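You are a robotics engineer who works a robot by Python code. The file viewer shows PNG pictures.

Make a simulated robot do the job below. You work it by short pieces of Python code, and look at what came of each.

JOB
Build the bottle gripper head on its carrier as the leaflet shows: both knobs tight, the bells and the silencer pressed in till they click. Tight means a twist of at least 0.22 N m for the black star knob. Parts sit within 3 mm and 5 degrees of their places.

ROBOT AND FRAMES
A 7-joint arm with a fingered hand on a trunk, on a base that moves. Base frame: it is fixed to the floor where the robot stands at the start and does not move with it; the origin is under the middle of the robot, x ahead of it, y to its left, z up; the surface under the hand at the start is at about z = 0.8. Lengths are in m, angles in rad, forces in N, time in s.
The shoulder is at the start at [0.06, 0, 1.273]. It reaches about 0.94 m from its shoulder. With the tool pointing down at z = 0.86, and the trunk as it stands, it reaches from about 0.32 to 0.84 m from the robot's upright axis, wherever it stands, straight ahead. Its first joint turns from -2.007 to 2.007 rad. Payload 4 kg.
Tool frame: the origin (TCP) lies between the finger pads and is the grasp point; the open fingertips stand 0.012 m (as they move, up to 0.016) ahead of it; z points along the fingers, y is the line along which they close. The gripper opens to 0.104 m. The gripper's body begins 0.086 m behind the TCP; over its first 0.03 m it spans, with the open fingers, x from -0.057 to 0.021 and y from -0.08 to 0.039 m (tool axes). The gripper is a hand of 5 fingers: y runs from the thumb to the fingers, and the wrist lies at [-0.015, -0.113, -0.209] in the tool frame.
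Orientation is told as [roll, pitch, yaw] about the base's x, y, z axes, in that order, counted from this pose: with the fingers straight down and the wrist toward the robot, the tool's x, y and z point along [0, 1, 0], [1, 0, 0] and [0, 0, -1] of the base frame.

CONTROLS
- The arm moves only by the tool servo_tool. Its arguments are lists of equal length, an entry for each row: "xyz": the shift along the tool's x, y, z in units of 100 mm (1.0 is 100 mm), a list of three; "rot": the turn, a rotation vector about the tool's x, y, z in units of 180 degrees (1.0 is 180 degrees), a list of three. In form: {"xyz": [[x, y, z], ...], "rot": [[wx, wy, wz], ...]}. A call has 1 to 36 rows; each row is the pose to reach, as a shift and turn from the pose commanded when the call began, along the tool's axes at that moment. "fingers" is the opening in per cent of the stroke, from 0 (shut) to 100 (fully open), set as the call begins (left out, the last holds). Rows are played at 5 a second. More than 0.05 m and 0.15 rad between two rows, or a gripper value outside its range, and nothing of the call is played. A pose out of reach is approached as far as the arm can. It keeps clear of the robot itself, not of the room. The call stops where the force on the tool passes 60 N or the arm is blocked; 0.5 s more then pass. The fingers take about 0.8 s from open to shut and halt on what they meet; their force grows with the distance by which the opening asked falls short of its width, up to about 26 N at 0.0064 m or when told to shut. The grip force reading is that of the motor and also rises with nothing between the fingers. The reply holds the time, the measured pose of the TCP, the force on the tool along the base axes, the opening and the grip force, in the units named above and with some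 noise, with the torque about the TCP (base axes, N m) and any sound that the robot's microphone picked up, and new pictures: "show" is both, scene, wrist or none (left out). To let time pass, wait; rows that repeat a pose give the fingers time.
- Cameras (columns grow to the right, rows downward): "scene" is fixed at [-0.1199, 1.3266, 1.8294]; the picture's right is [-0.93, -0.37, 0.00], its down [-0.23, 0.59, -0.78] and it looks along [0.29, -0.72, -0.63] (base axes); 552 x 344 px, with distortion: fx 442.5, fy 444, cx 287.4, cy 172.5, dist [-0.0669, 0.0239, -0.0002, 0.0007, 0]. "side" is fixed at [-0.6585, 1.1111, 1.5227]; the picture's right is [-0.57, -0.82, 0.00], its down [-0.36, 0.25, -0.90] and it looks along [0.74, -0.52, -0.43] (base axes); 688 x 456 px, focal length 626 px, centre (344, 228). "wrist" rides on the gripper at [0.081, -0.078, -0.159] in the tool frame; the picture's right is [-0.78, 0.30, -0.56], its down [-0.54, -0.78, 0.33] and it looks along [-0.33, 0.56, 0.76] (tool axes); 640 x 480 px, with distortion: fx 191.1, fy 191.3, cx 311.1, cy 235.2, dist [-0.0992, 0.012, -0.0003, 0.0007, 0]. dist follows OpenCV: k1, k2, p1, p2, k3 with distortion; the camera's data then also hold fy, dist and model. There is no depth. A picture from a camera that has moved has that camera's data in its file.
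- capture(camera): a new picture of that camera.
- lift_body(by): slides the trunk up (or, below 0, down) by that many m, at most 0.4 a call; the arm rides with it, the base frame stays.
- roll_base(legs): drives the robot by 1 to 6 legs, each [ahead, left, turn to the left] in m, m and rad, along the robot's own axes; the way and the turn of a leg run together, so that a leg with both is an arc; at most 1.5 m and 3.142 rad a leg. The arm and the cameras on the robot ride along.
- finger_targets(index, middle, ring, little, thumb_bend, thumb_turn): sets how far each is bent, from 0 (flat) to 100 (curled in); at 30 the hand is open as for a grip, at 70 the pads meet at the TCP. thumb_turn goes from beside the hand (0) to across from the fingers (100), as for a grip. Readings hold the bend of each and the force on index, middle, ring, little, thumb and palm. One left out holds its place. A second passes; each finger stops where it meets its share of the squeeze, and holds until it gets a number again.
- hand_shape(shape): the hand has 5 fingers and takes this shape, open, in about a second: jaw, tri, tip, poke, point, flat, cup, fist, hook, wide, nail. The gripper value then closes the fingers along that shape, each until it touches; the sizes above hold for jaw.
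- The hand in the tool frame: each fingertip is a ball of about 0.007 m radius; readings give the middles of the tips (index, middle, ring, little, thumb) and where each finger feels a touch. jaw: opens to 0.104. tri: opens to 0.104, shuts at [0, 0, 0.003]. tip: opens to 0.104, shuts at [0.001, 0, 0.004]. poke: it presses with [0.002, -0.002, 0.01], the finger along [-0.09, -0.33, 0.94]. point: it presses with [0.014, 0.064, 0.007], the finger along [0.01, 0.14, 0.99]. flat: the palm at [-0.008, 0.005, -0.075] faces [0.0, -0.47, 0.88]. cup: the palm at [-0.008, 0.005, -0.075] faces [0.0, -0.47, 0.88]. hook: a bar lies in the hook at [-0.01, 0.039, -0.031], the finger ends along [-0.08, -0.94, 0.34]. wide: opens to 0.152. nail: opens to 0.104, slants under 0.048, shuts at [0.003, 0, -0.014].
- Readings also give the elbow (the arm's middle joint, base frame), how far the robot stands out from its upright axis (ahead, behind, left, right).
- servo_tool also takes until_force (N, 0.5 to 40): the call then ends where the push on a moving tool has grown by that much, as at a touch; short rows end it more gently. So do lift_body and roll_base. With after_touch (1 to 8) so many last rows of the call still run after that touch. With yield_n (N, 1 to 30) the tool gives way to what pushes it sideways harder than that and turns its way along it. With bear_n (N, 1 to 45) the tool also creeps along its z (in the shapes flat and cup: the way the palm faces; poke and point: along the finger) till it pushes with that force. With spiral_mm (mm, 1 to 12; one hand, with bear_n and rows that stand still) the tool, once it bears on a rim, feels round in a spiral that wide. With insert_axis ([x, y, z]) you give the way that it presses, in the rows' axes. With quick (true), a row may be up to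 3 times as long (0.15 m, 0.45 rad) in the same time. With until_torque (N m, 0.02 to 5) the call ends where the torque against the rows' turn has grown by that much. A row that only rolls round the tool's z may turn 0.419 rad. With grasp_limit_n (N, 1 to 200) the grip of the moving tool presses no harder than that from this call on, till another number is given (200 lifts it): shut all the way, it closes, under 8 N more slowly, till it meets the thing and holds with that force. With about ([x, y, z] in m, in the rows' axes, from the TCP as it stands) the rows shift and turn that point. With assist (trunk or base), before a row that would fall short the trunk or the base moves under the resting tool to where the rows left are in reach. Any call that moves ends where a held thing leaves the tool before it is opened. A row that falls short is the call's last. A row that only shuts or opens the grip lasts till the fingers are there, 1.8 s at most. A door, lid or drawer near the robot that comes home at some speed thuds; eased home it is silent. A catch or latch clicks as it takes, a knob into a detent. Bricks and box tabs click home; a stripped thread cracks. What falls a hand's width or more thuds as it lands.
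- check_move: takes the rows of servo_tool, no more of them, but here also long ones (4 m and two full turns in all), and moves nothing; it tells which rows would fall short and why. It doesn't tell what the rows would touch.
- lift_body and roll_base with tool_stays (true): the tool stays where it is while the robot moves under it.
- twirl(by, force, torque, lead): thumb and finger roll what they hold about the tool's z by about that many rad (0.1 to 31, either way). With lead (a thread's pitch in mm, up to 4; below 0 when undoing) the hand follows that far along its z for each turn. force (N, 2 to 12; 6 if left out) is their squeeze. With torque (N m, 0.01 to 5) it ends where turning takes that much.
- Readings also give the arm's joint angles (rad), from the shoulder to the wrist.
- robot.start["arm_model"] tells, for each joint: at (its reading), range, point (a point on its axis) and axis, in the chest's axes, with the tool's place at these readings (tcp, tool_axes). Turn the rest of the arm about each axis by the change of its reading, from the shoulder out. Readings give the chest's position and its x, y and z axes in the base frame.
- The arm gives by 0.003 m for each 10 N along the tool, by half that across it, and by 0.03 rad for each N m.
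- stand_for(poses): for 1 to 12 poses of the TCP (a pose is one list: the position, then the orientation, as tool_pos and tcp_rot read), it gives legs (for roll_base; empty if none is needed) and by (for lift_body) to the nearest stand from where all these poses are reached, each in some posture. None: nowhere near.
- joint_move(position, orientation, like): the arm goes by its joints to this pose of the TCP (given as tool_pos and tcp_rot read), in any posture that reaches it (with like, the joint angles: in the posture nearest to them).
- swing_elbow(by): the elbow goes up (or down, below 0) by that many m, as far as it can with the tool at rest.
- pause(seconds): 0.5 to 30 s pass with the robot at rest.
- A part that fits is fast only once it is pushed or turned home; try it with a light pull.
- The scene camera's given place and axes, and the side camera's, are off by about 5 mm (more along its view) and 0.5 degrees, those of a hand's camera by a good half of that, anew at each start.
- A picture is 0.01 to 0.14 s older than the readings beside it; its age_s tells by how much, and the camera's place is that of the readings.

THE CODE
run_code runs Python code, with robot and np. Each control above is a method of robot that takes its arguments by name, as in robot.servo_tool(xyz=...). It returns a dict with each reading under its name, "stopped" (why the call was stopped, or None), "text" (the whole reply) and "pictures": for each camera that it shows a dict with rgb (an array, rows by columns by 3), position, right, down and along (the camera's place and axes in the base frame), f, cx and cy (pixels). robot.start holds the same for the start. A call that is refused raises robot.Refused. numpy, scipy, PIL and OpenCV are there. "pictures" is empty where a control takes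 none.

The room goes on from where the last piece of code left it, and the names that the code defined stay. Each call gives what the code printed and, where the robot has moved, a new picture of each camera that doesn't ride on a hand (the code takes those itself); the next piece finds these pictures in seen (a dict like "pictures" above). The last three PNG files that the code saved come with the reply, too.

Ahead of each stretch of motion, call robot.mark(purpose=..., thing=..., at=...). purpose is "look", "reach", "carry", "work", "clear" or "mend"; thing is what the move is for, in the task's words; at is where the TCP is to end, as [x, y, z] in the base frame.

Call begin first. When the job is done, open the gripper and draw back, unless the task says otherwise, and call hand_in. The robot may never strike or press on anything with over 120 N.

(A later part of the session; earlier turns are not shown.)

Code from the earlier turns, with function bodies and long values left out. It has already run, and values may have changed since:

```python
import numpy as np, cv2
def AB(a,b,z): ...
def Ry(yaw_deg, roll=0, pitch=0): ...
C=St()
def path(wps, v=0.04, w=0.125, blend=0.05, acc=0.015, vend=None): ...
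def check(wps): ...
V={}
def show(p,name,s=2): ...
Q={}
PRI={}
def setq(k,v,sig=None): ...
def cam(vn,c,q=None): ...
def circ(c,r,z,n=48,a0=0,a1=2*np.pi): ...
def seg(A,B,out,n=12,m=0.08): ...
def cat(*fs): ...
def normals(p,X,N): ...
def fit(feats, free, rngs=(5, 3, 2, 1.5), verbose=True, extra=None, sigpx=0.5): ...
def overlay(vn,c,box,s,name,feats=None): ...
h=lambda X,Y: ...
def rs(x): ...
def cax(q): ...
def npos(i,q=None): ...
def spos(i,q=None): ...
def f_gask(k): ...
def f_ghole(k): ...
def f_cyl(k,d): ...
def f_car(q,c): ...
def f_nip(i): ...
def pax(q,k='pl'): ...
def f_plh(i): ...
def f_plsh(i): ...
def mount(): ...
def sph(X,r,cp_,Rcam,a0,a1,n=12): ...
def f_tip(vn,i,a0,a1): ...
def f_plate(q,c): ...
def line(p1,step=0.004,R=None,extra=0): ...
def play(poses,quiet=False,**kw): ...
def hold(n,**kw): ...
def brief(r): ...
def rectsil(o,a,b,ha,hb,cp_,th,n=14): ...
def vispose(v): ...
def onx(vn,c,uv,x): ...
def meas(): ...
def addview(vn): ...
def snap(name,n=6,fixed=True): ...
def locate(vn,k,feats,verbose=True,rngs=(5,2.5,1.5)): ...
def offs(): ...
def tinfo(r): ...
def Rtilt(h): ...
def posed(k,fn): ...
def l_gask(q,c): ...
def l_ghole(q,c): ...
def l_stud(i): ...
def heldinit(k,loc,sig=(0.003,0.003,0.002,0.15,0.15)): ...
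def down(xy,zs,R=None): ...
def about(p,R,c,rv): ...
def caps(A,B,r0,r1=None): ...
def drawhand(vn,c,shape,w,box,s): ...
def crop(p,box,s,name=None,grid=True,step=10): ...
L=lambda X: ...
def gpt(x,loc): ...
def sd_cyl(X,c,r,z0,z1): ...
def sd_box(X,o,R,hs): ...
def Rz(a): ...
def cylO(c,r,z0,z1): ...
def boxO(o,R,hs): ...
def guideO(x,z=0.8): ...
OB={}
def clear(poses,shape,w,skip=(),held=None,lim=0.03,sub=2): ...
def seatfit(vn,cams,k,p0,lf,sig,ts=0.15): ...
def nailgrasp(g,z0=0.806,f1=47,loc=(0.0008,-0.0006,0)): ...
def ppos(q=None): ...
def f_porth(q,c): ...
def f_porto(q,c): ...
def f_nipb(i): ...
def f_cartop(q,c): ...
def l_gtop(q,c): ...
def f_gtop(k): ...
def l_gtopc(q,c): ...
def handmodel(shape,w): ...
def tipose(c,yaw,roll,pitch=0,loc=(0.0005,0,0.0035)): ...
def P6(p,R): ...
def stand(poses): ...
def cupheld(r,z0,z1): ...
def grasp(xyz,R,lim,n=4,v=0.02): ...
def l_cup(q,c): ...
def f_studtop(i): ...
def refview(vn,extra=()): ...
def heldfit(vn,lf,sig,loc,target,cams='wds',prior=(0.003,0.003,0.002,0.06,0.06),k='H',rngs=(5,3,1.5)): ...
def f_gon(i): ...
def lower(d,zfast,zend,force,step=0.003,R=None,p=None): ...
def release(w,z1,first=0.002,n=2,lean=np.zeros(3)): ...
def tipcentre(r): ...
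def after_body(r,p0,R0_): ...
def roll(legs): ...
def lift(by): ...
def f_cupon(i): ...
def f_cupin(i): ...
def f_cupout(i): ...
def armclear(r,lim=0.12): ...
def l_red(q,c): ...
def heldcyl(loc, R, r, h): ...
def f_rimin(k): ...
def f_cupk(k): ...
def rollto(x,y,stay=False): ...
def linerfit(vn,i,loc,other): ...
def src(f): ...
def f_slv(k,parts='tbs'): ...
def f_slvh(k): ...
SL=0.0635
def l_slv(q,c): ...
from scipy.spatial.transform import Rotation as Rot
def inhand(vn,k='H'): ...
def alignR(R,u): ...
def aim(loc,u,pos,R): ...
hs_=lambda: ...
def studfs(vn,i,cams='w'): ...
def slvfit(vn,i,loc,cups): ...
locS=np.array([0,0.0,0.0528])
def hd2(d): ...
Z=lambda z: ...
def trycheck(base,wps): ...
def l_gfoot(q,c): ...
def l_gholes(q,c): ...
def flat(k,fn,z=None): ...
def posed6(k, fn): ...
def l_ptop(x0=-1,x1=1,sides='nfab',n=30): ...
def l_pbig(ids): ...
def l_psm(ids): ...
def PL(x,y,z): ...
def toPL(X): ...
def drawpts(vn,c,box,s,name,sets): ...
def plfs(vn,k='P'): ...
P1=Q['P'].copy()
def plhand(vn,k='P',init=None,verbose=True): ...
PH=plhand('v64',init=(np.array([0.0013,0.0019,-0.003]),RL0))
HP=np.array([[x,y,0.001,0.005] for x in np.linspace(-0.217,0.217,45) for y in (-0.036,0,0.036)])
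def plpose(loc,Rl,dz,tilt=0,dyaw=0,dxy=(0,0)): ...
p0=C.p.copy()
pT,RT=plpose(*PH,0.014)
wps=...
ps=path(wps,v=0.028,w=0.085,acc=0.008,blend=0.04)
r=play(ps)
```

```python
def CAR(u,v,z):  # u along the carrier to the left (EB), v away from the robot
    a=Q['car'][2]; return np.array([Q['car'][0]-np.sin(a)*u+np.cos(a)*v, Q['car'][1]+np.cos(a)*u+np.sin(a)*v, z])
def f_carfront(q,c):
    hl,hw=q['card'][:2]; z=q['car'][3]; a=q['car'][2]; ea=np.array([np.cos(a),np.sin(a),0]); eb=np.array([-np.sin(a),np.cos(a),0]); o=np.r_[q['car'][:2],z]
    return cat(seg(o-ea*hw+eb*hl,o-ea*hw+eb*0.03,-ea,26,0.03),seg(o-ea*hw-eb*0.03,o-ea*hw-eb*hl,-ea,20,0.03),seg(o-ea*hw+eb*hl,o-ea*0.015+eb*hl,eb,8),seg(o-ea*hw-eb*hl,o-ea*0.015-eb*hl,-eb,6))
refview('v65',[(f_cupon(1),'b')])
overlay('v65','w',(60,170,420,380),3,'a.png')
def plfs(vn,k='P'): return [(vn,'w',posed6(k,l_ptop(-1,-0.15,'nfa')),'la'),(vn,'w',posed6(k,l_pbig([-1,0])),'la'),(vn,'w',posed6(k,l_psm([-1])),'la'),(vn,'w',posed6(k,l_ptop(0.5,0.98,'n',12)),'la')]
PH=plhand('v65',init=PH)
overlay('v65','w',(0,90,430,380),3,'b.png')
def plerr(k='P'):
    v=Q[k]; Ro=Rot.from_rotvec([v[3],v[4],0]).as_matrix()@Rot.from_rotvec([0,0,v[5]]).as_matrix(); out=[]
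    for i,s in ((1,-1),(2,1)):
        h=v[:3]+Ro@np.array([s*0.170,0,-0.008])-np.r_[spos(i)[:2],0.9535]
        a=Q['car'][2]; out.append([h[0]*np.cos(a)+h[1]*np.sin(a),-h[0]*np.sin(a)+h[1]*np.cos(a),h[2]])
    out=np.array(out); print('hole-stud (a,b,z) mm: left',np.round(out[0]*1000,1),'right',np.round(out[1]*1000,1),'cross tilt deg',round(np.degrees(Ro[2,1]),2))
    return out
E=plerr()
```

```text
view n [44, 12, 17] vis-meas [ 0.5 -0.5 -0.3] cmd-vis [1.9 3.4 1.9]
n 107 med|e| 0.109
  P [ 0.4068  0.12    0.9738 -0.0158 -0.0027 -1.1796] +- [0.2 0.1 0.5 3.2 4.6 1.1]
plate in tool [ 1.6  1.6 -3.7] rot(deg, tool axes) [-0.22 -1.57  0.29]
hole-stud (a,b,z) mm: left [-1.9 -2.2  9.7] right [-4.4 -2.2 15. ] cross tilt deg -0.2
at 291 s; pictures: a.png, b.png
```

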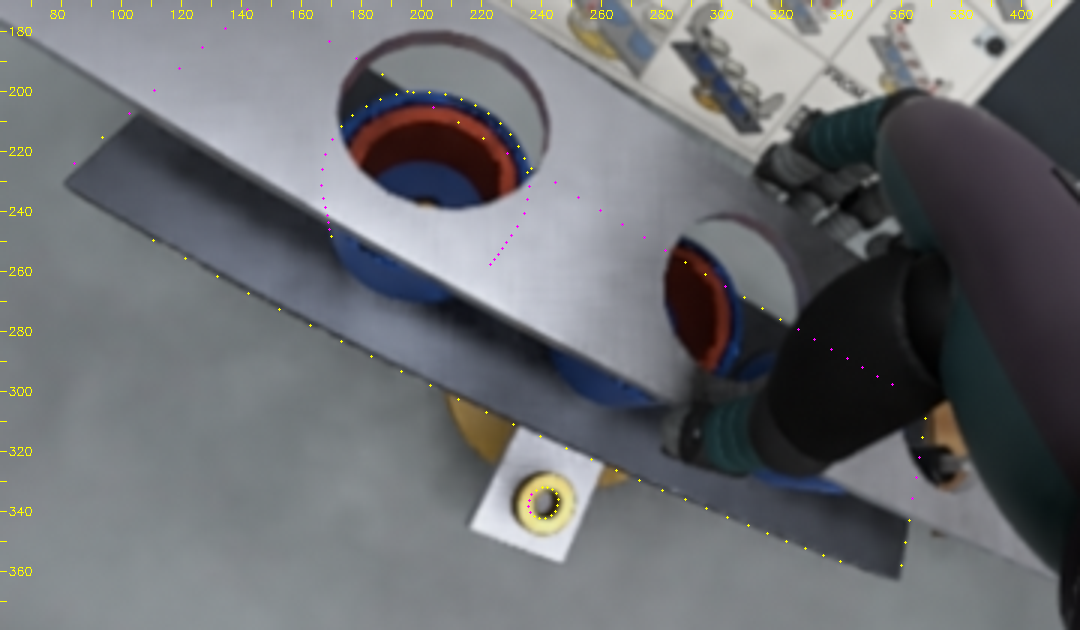

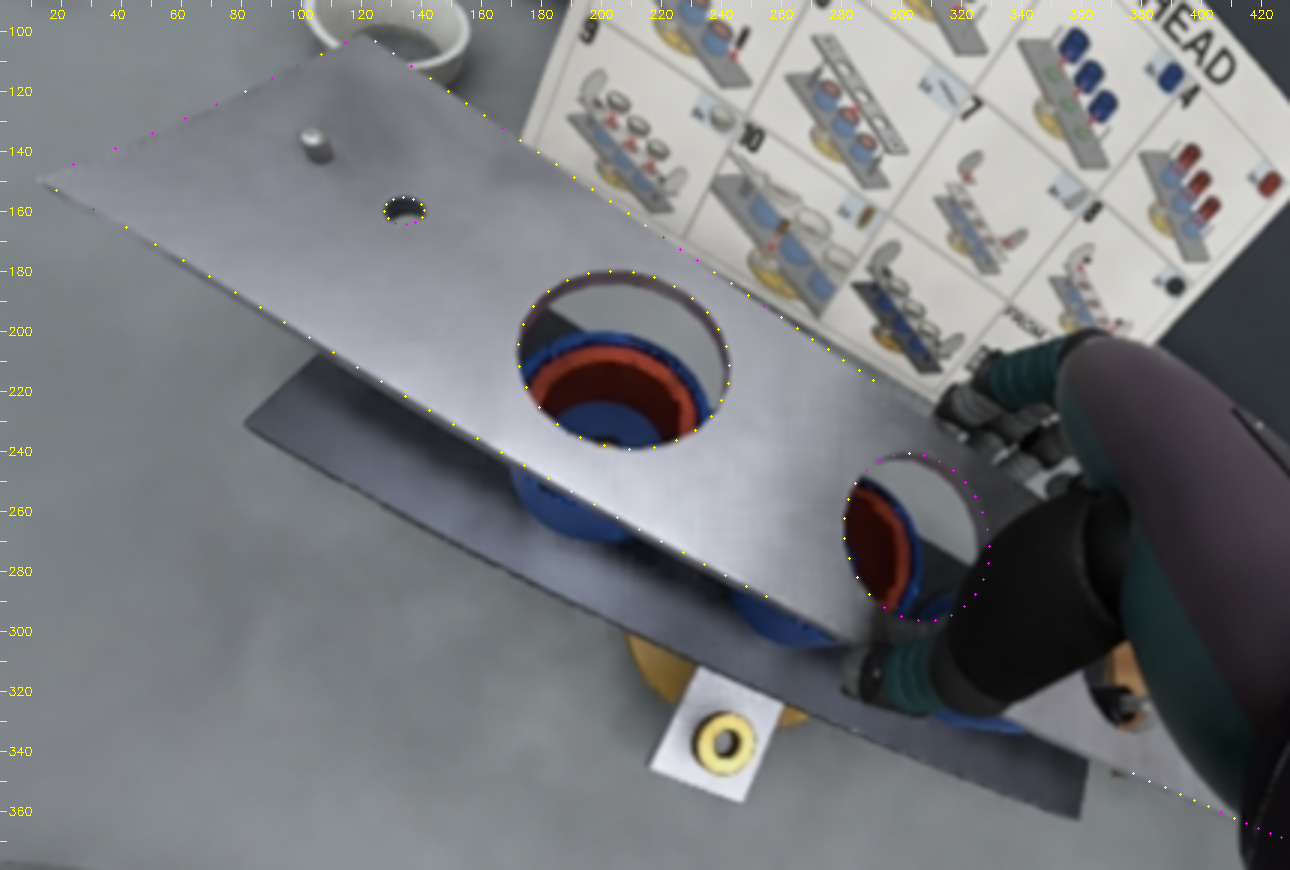

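```python
def f_cuparc(i,a0,a1,rr=None,z=None,n=14):
    return lambda q,c: circ(q['C%d'%i][:2],q['ci'][2] if rr is None else rr,q['ci'][1] if z is None else z,n,np.radians(a0),np.radians(a1))
def carview(vn,extra=()):
    fs=[(vn,'w',f_carfront,'k'),(vn,'w',f_porto,'y')]+list(extra)
    setq('v_'+vn,np.zeros(6),PRI['v_'+vn][1] if isinstance(PRI['v_'+vn],tuple) else None)
    fit(fs,['v_'+vn],rngs=(3,1.5),verbose=False)
    print('view',np.round(Q['v_'+vn]*1000,1),'res',np.round(np.median(np.abs(np.concatenate(fit.out))),2) if False else '')
    return fs
print(PRI['v_v65'], Q['v_v65'])
fs=carview('v65',[('v65','w',f_cuparc(1,-30,80),'b')])
overlay('v65','w',(60,170,420,380),3,'a.png')
PH=plhand('v65',init=PH); E=plerr()
def plout(q,c): 
    return l_ptop(-1,1,'nfab')(q,c)
fsx=[('v65',c_,posed6('P',f),'la') for c_ in 'sd' for f in (plout,l_pbig([-1,0,1]),l_psm([-1,1]))]+[('v65',c_,f_car,'k') for c_ in 'sd']
overlay('v65','s',(240,95,305,200),10,'b.png',feats=fsx)
overlay('v65','d',(350,135,485,275),8,'c.png',feats=fsx)
```

```text
(array([-5.14880833e-05,  6.31804590e-06, -1.67008844e-04,  4.70730255e-05,
       -1.39468432e-04,  1.02782208e-04]), array([0.0006, 0.0006, 0.0006, 0.0015, 0.0015, 0.0015])) [ 0.00013136  0.00039697  0.00039734  0.00087911  0.00061583 -0.00120028]
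view [ 0.  -0.9 -0.1  2.2  0.  -0.3] res 
n 106 med|e| 0.113
  P [ 0.4072  0.1214  0.9746 -0.0144 -0.0031 -1.1795] +- [0.2 0.1 0.5 3.2 4.6 1.1]
plate in tool [ 1.6  1.6 -3.7] rot(deg, tool axes) [-0.21 -1.58  0.3 ]
hole-stud (a,b,z) mm: left [-1.  -1.1 10.6] right [-3.5 -1.  15.6] cross tilt deg -0.15
at 291 s; pictures: a.png, b.png, c.png
```

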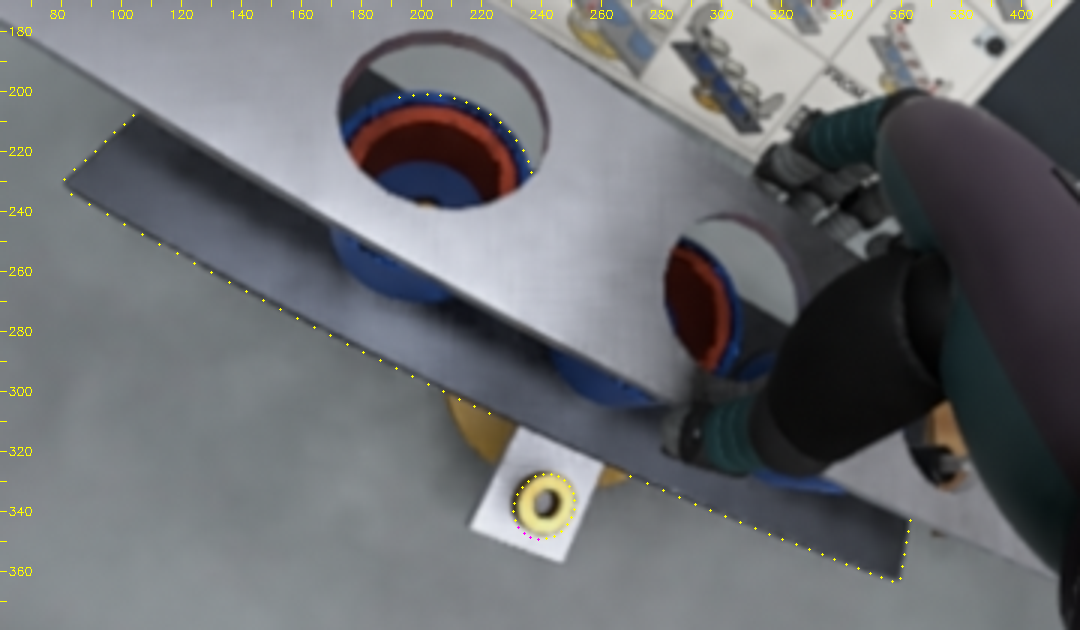

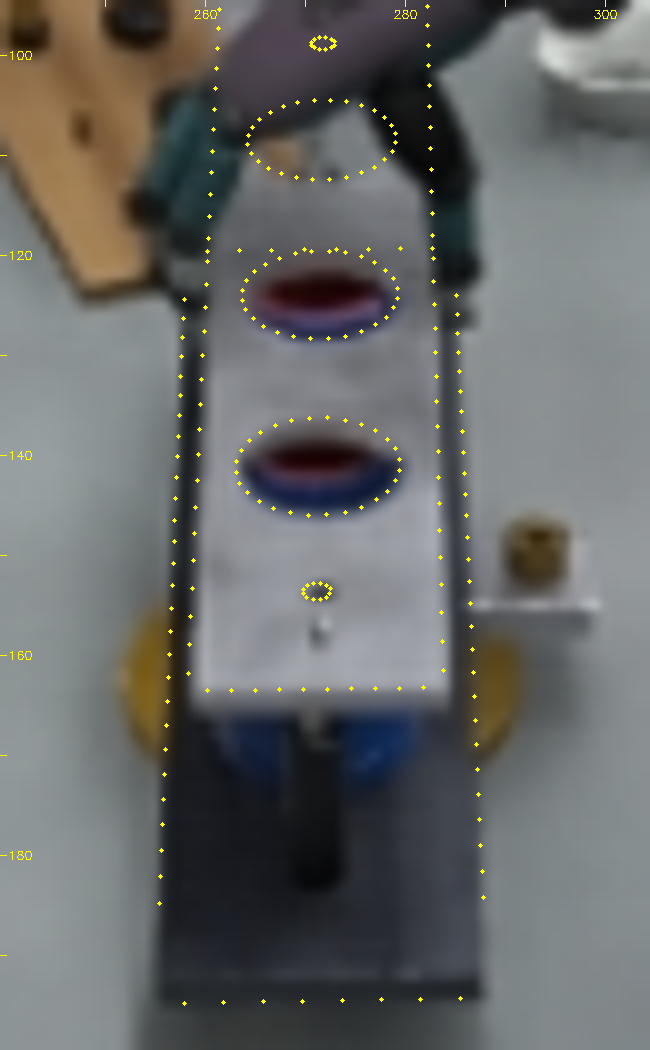

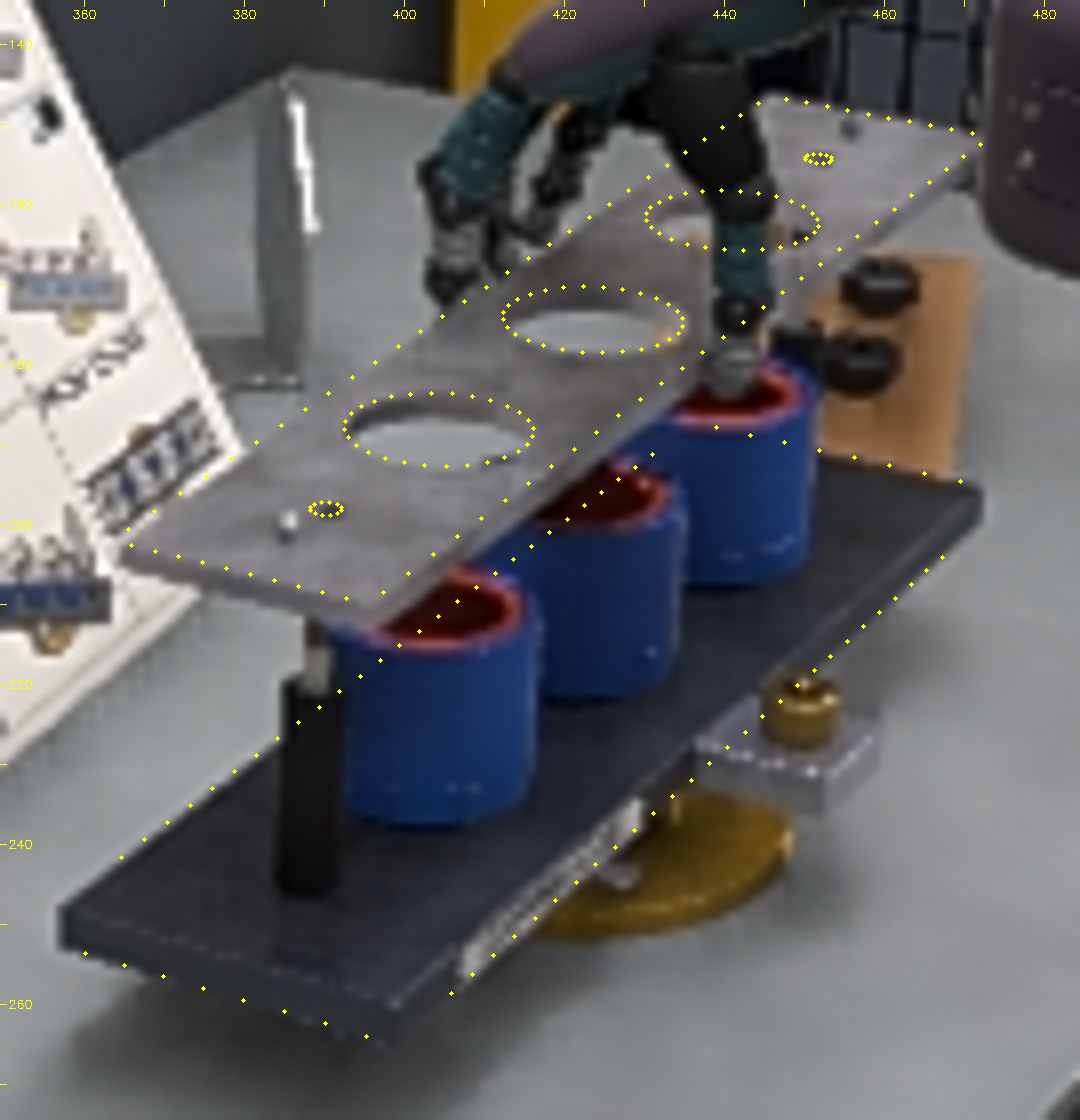

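```python
def plmove(E,gain=1.0,dz=0.0,dtilt=0.0):
    # cancel the hole errors; dtilt (rad) >0 lowers the right end
    m=E.mean(0); dyaw=-(E[1,0]-E[0,0])/0.34
    a=Q['car'][2]; ea=np.array([np.cos(a),np.sin(a),0]); eb=np.array([-np.sin(a),np.cos(a),0])
    dR=Rot.from_rotvec([0,0,dyaw*gain]).as_matrix()@Rot.from_rotvec(ea*dtilt).as_matrix()
    return C.p-gain*(m[0]*ea+m[1]*eb)+[0,0,dz], dR@C.R
E=np.array([[-0.0013,-0.0014,0.0103],[-0.0038,-0.0014,0.0154]])
p1,R1=plmove(E,0.85)
r=play([(p1-[0,0,0.002],R1),(p1-[0,0,0.005],R1),(p1-[0,0,0.0075],R1)],until_force=3)
snap('v66')
fs=carview('v66',[('v66','w',f_cuparc(1,-30,80),'b')])
PH=plhand('v66',init=PH); E=plerr()
crop(cam('v66','w'),(95,120,165,185),14,'a.png')
crop(cam('v66','w'),(330,290,420,370),11,'b.png')
```

```text
t 293.1 pos [0.4078, 0.1186, 0.964] cam [0.4068, 0.1196, 0.9643] rot [0.024, 0.009, 0.405] F [0.0, 1.0, -5.6] T [-0.01, -0.04, 0.0] w 0.0756 gf 26.3 [13.2, 6.3, 4.2, 0.0, 23.2, 0.1]  
    ['touch: [[0.0054, 0.0415, 0.0028], [-0.0112, 0.041, 0.0036], [-0.028, 0.041, 0.0004], -, [0.0003, -0.0388, 0.0026]]']
view [-0.  -1.2  0.9  2.5  1.   0.5] res 
n 109 med|e| 0.103
  P [ 0.4093  0.1225  0.9681 -0.0034  0.0052 -1.1788] +- [0.2 0.1 0.5 3.3 4.7 1.2]
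plate in tool [ 1.4  1.6 -3.9] rot(deg, tool axes) [-0.06 -1.26  0.76]
hole-stud (a,b,z) mm: left [ 1.3 -0.7  6.4] right [-1.  -0.7  6.8] cross tilt deg -0.35
at 293 s; pictures: scene, side, a.png, b.png
```

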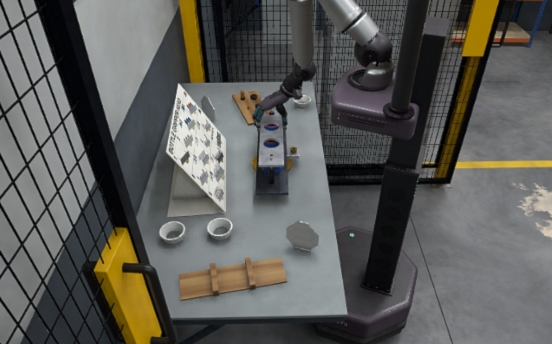

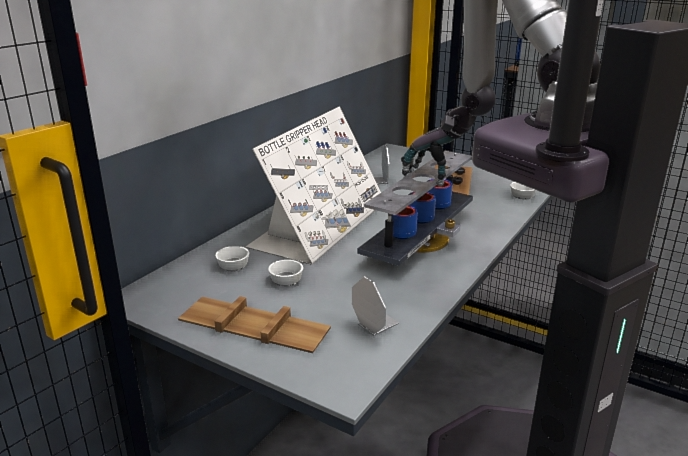

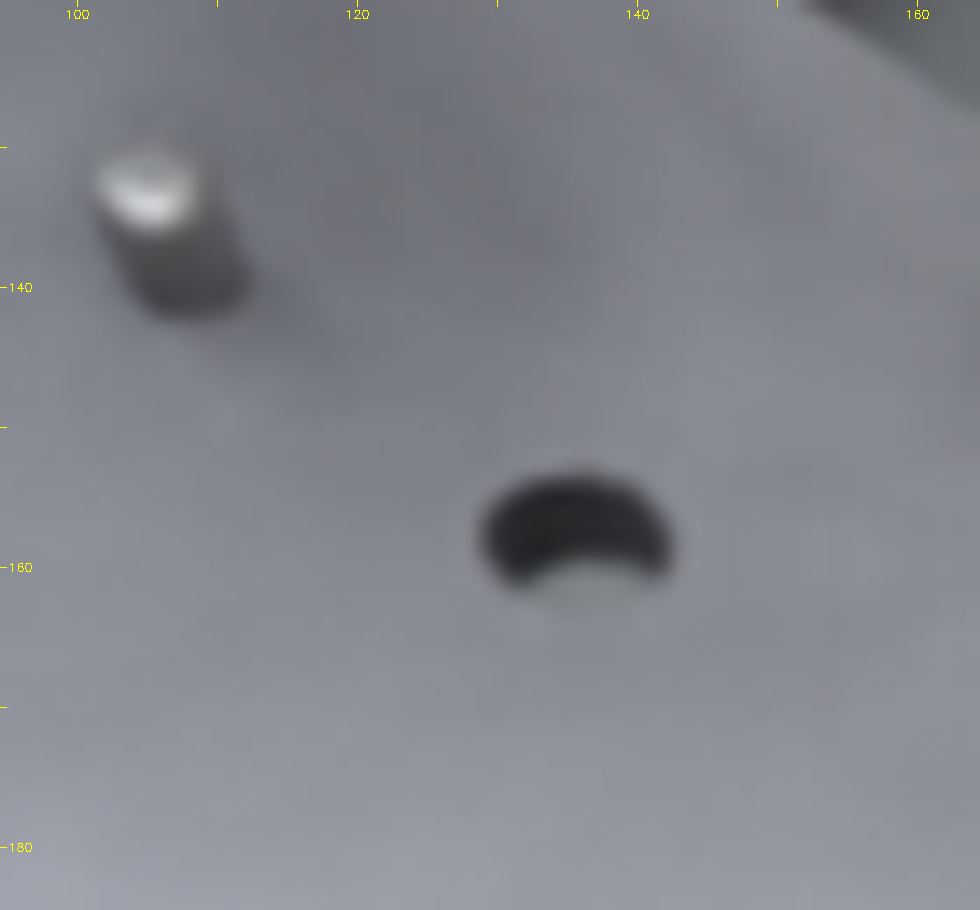

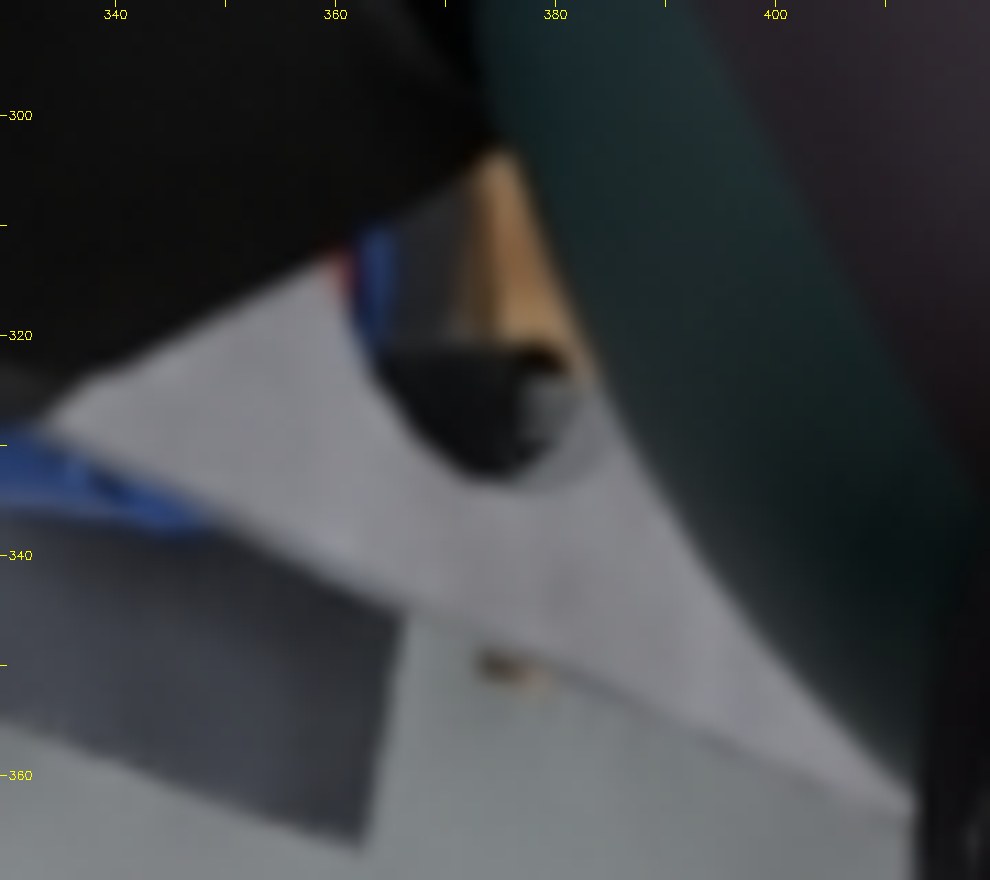

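```python
p1,R1=plmove(E,0.9,dtilt=-np.radians(0.6))
r=play([(p1-[0,0,0.001],R1),(p1-[0,0,0.0025],R1),(p1-[0,0,0.0035],R1)],until_force=3)
snap('v67')
fs=carview('v67',[('v67','w',f_cuparc(1,-30,80),'b')])
PH=plhand('v67',init=PH); E=plerr()
crop(cam('v67','w'),(95,120,165,185),14,'a.png')
crop(cam('v67','d'),(360,180,420,250),12,'b.png')
```

```text
t 294.2 pos [0.4068, 0.1212, 0.961] cam [0.4077, 0.1216, 0.9605] rot [0.011, 0.012, 0.406] F [-0.9, -0.1, -6.1] T [-0.04, 0.0, 0.0] w 0.0756 gf 26.6 [13.2, 6.0, 4.2, 0.1, 23.1, 0.0]  
    ['touch: [[0.0062, 0.0414, 0.0034], [-0.011, 0.0404, 0.0027], [-0.0276, 0.0413, -0.0004], -, [0.0009, -0.0388, 0.0032]]']
view [-0.3 -0.3  0.3  0.7  0.5 -0.1] res 
n 107 med|e| 0.131
  P [ 0.409   0.124   0.9642 -0.0111  0.0068 -1.1798] +- [0.2 0.1 0.5 3.1 4.7 1.2]
plate in tool [ 1.4  1.6 -3.9] rot(deg, tool axes) [-0.01 -1.14  0.78]
hole-stud (a,b,z) mm: left [1.7 0.6 1.4] right [-1.   0.7  4. ] cross tilt deg -0.6
at 294 s; pictures: scene, side, a.png, b.png
```

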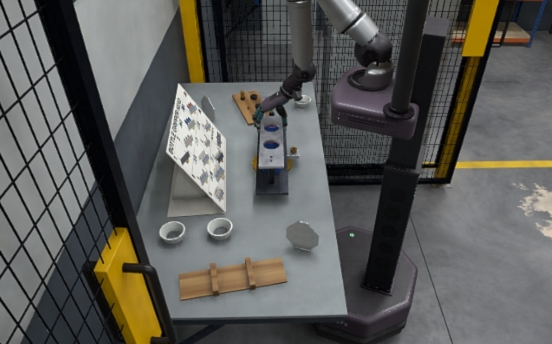

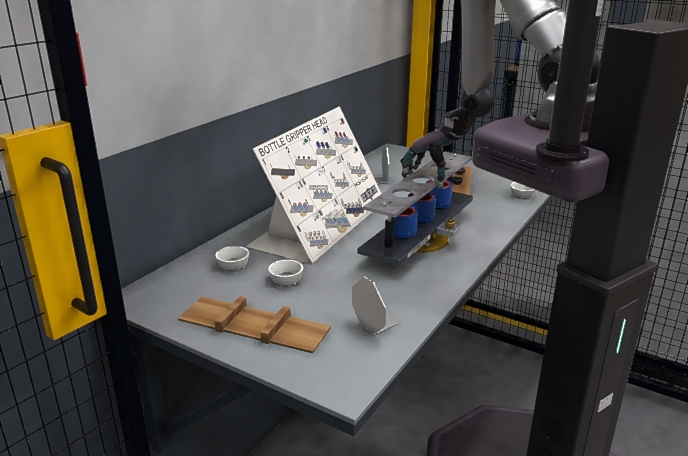

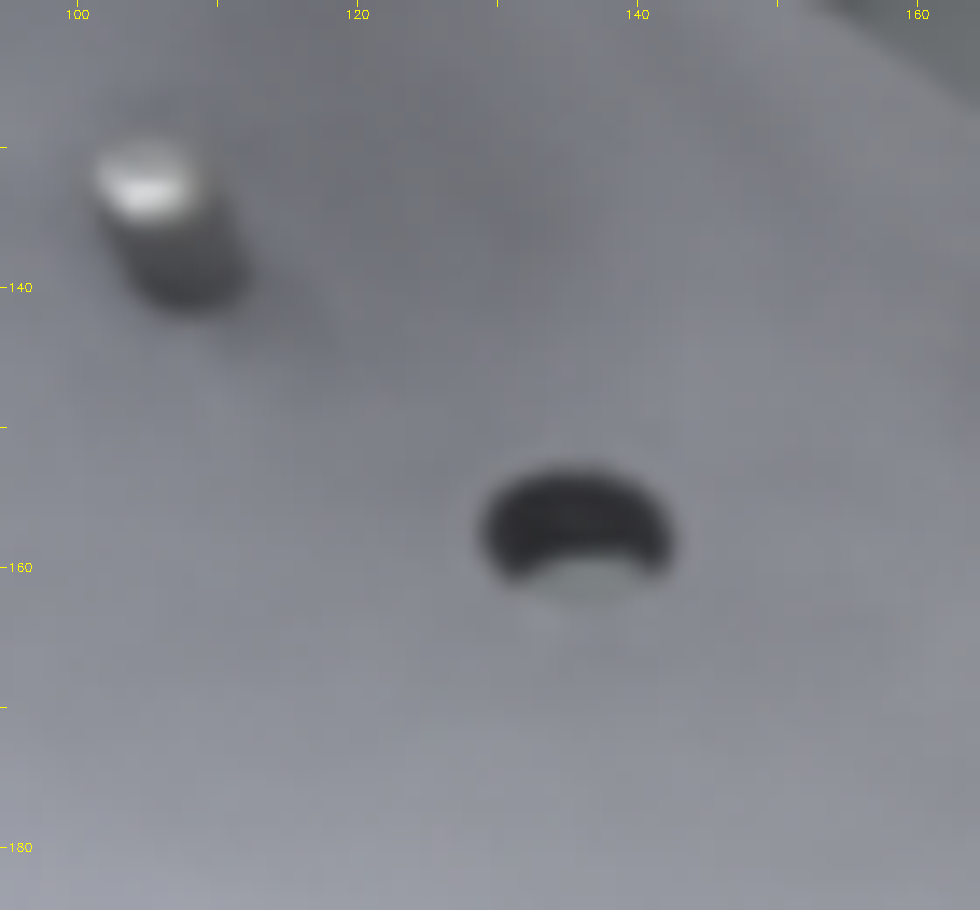

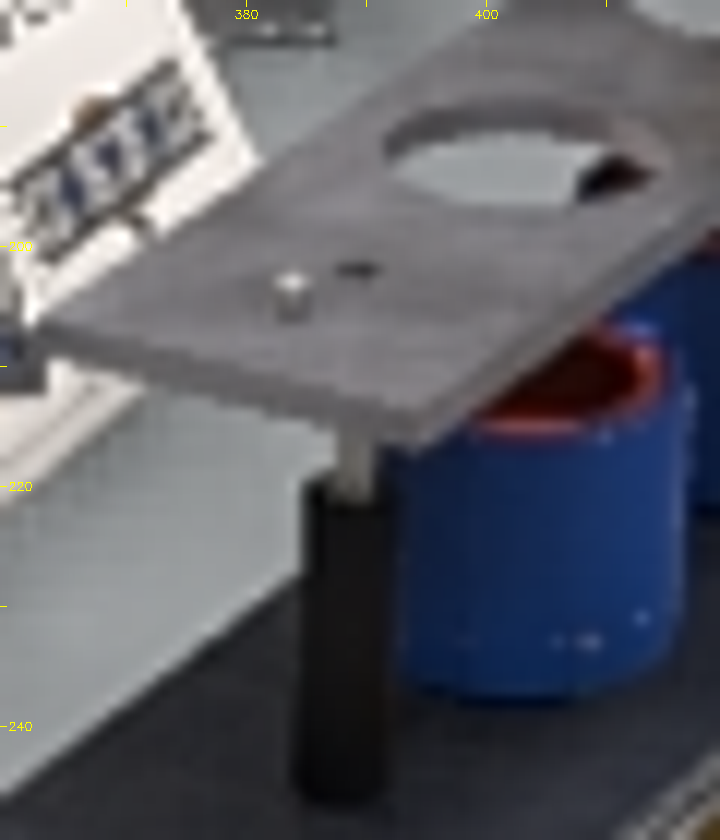

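```python
a_=Q['car'][2]; ea=np.array([np.cos(a_),np.sin(a_),0]); eb=np.array([-np.sin(a_),np.cos(a_),0])
R1=Rot.from_rotvec(ea*-np.radians(0.35)).as_matrix()@C.R
p1=C.p-0.0014*ea-0.0004*eb
r=play([(p1,C.R),(p1-[0,0,0.0012],R1),(p1-[0,0,0.0024],R1),(p1-[0,0,0.0035],R1)],until_force=3)
def pllook(vn):
    global PH,E
    snap(vn)
    carview(vn,[(vn,'w',f_cuparc(1,-30,80),'b')])
    PH=plhand(vn,init=PH,verbose=False); E=plerr()
    crop(cam(vn,'w'),(95,120,165,185),14,'a.png')
    crop(cam(vn,'d'),(360,135,480,250),8,'b.png')
pllook('v68')
```

```text
t 295.3 pos [0.4074, 0.1208, 0.9579] cam [0.406, 0.12, 0.9578] rot [0.005, 0.012, 0.406] F [-1.1, 0.0, -5.9] T [-0.01, 0.0, 0.02] w 0.0756 gf 25.8 [13.1, 6.1, 4.2, 0.1, 23.2, 0.0]  
    ['touch: [[0.0057, 0.0403, 0.0032], [-0.0114, 0.0404, 0.003], [-0.0274, 0.0407, -0.0002], -, [0.001, -0.0384, 0.0033]]']
view [ 0.  -1.4  0.7  2.6  1.4  0.2] res 
plate in tool [ 1.4  1.7 -3.7] rot(deg, tool axes) [-0.14 -1.25  0.77]
hole-stud (a,b,z) mm: left [ 0.9  0.  -2.9] right [-1.3  0.1  3.1] cross tilt deg -0.5
at 295 s; pictures: scene, side, a.png, b.png
```

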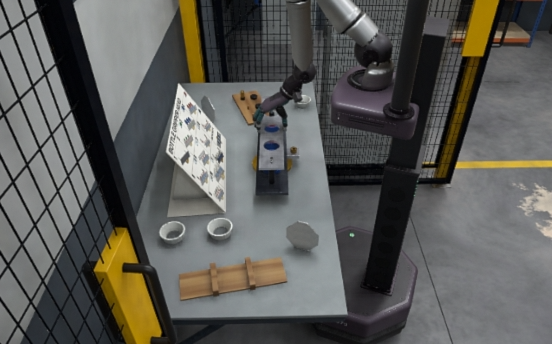

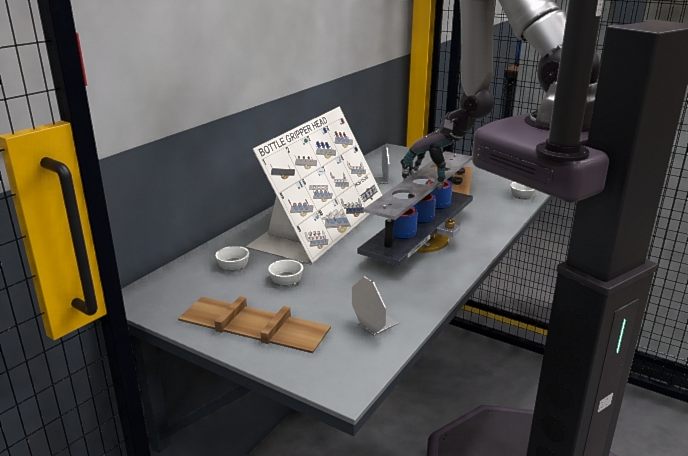

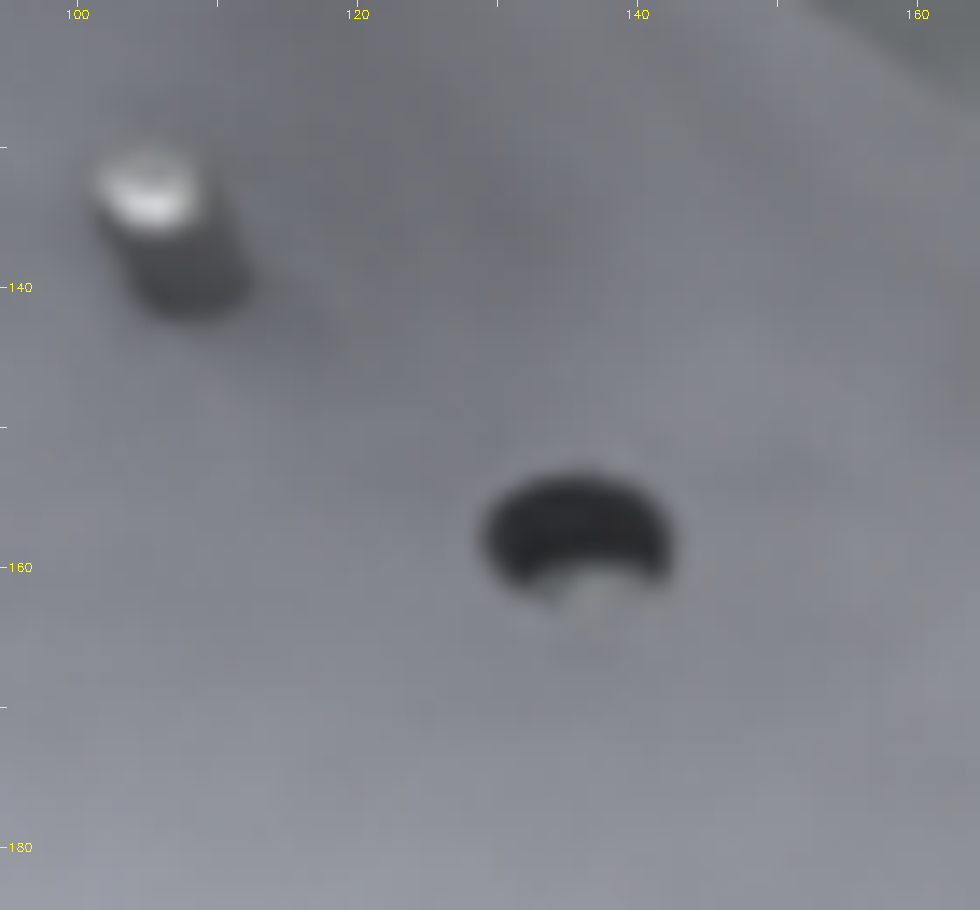

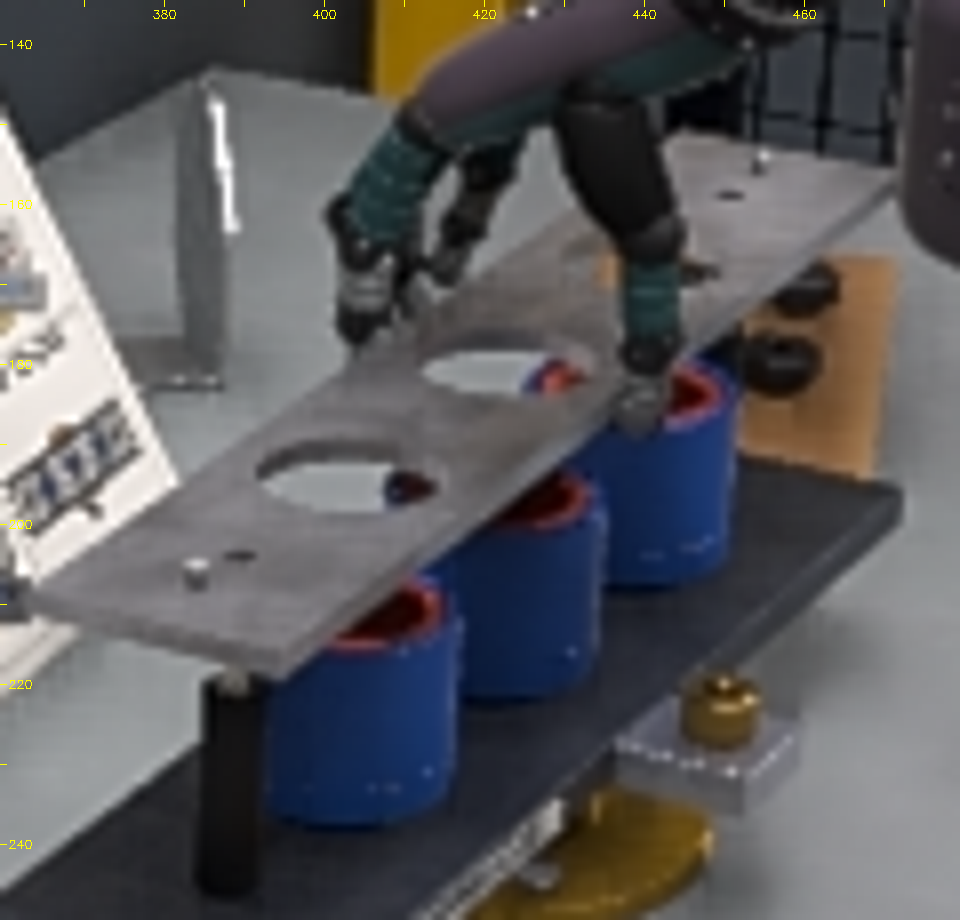

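```python
R1=Rot.from_rotvec([0,0,np.radians(0.3)]).as_matrix()@C.R
p1=C.p+0.0004*ea
r=play([(p1-[0,0,z],R1) for z in (0.0005,0.002,0.0035,0.005,0.0065)],until_force=3)
pllook('v69')
```

```text
t 296.8 pos [0.4079, 0.1202, 0.9501] cam [0.4079, 0.1198, 0.9497] rot [0.001, 0.008, 0.414] F [0.5, 0.0, -5.3] T [-0.04, 0.0, -0.02] w 0.0756 gf 25.9 [13.3, 6.2, 4.4, 0.0, 23.1, 0.0]  
    ['touch: [[0.0065, 0.0412, 0.0027], [-0.0112, 0.0408, 0.0026], [-0.0271, 0.0415, 0.0001], -, [0.0007, -0.0391, 0.0031]]']
view [-0.4 -1.  -0.1  1.6 -0.3  0.7] res 
plate in tool [ 1.6  1.7 -3.8] rot(deg, tool axes) [-0.03 -1.76  0.93]
hole-stud (a,b,z) mm: left [  0.5  -0.1 -12.7] right [-0.  -0.  -2.9] cross tilt deg -0.3
at 297 s; pictures: scene, side, a.png, b.png
```

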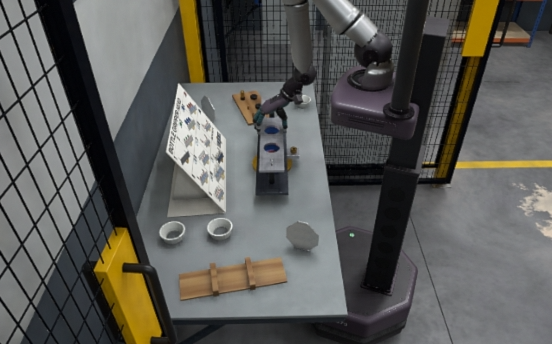

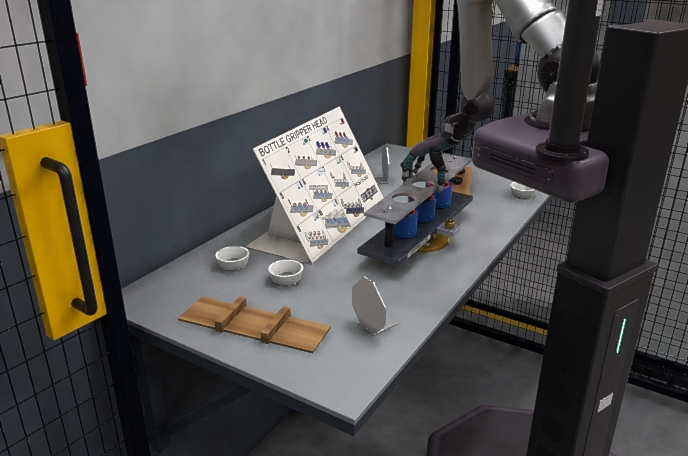

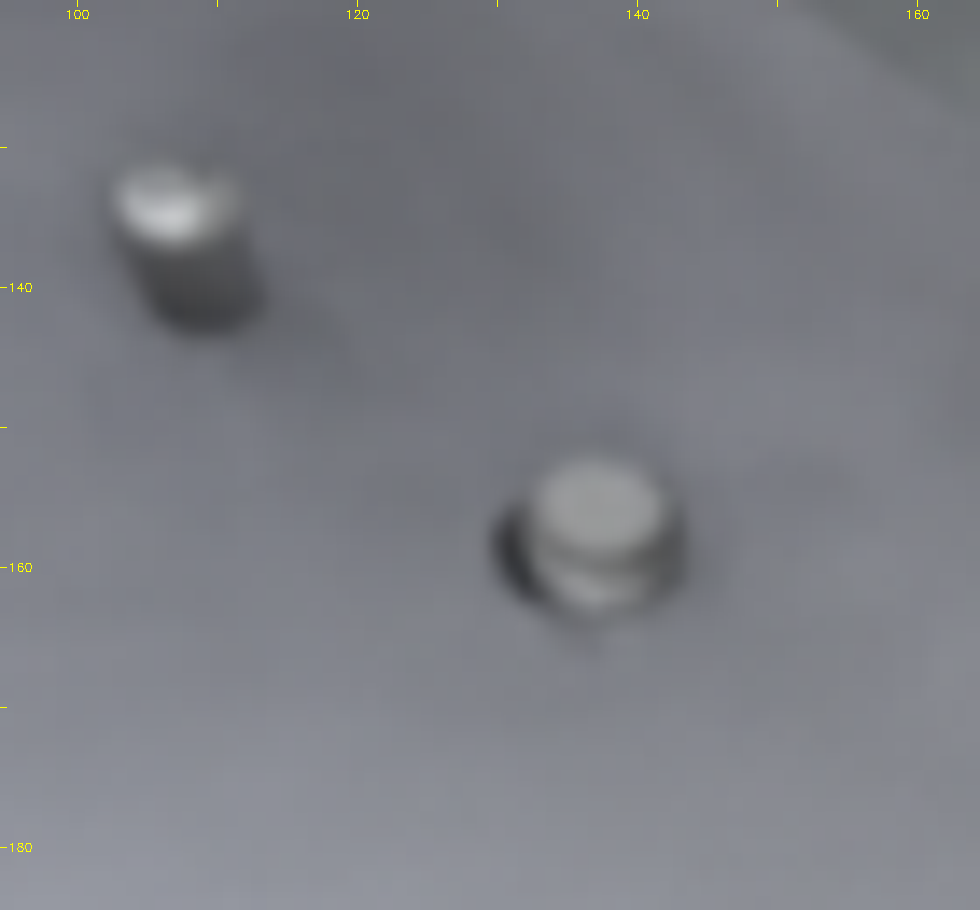

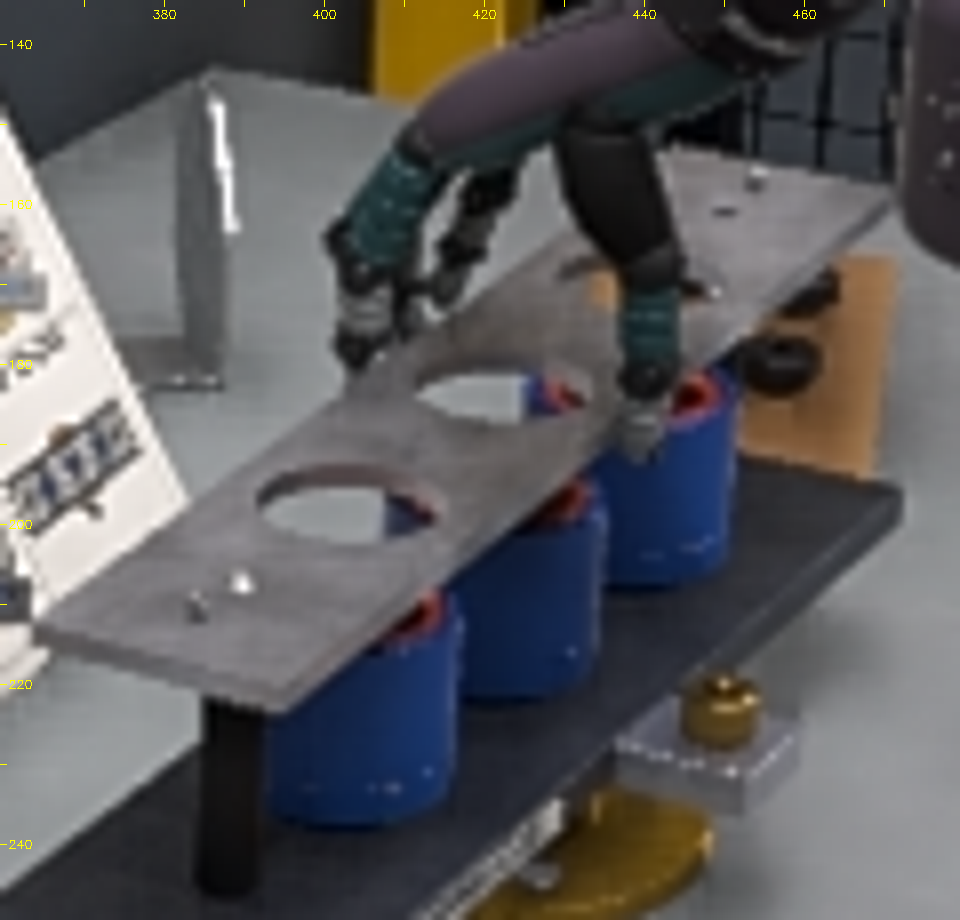

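```python
p1=C.p.copy(); R0_=C.R.copy()
ps=[(p1-[0,0,0.0018*k],Rot.from_rotvec(ea*np.radians(1.7)*min(1,k/4)).as_matrix()@R0_) for k in range(1,6)]
r=play(ps,until_force=3)
pllook('v70')
```

```text
t 298.1 pos [0.4064, 0.1211, 0.9422] cam [0.406, 0.1196, 0.9417] rot [0.035, 0.009, 0.41] F [2.7, 0.7, -5.6] T [0.0, 0.01, -0.07] w 0.0756 gf 26.5 [13.9, 6.4, 4.6, 0.1, 22.2, 0.1]  
    ['touch: [[0.0062, 0.0409, 0.003], [-0.0114, 0.0414, 0.0031], [-0.0269, 0.0408, -0.0008], -, [0.0001, -0.0388, 0.0032]]']
view [ 0.5 -1.6  0.7  2.9  1.   0.4] res 
plate in tool [ 1.4  2.1 -3.5] rot(deg, tool axes) [-0.45 -1.88  0.76]
hole-stud (a,b,z) mm: left [  0.6  -0.4 -15.5] right [  0.1  -0.4 -15.9] cross tilt deg 0.06
at 298 s; pictures: scene, side, a.png, b.png
```

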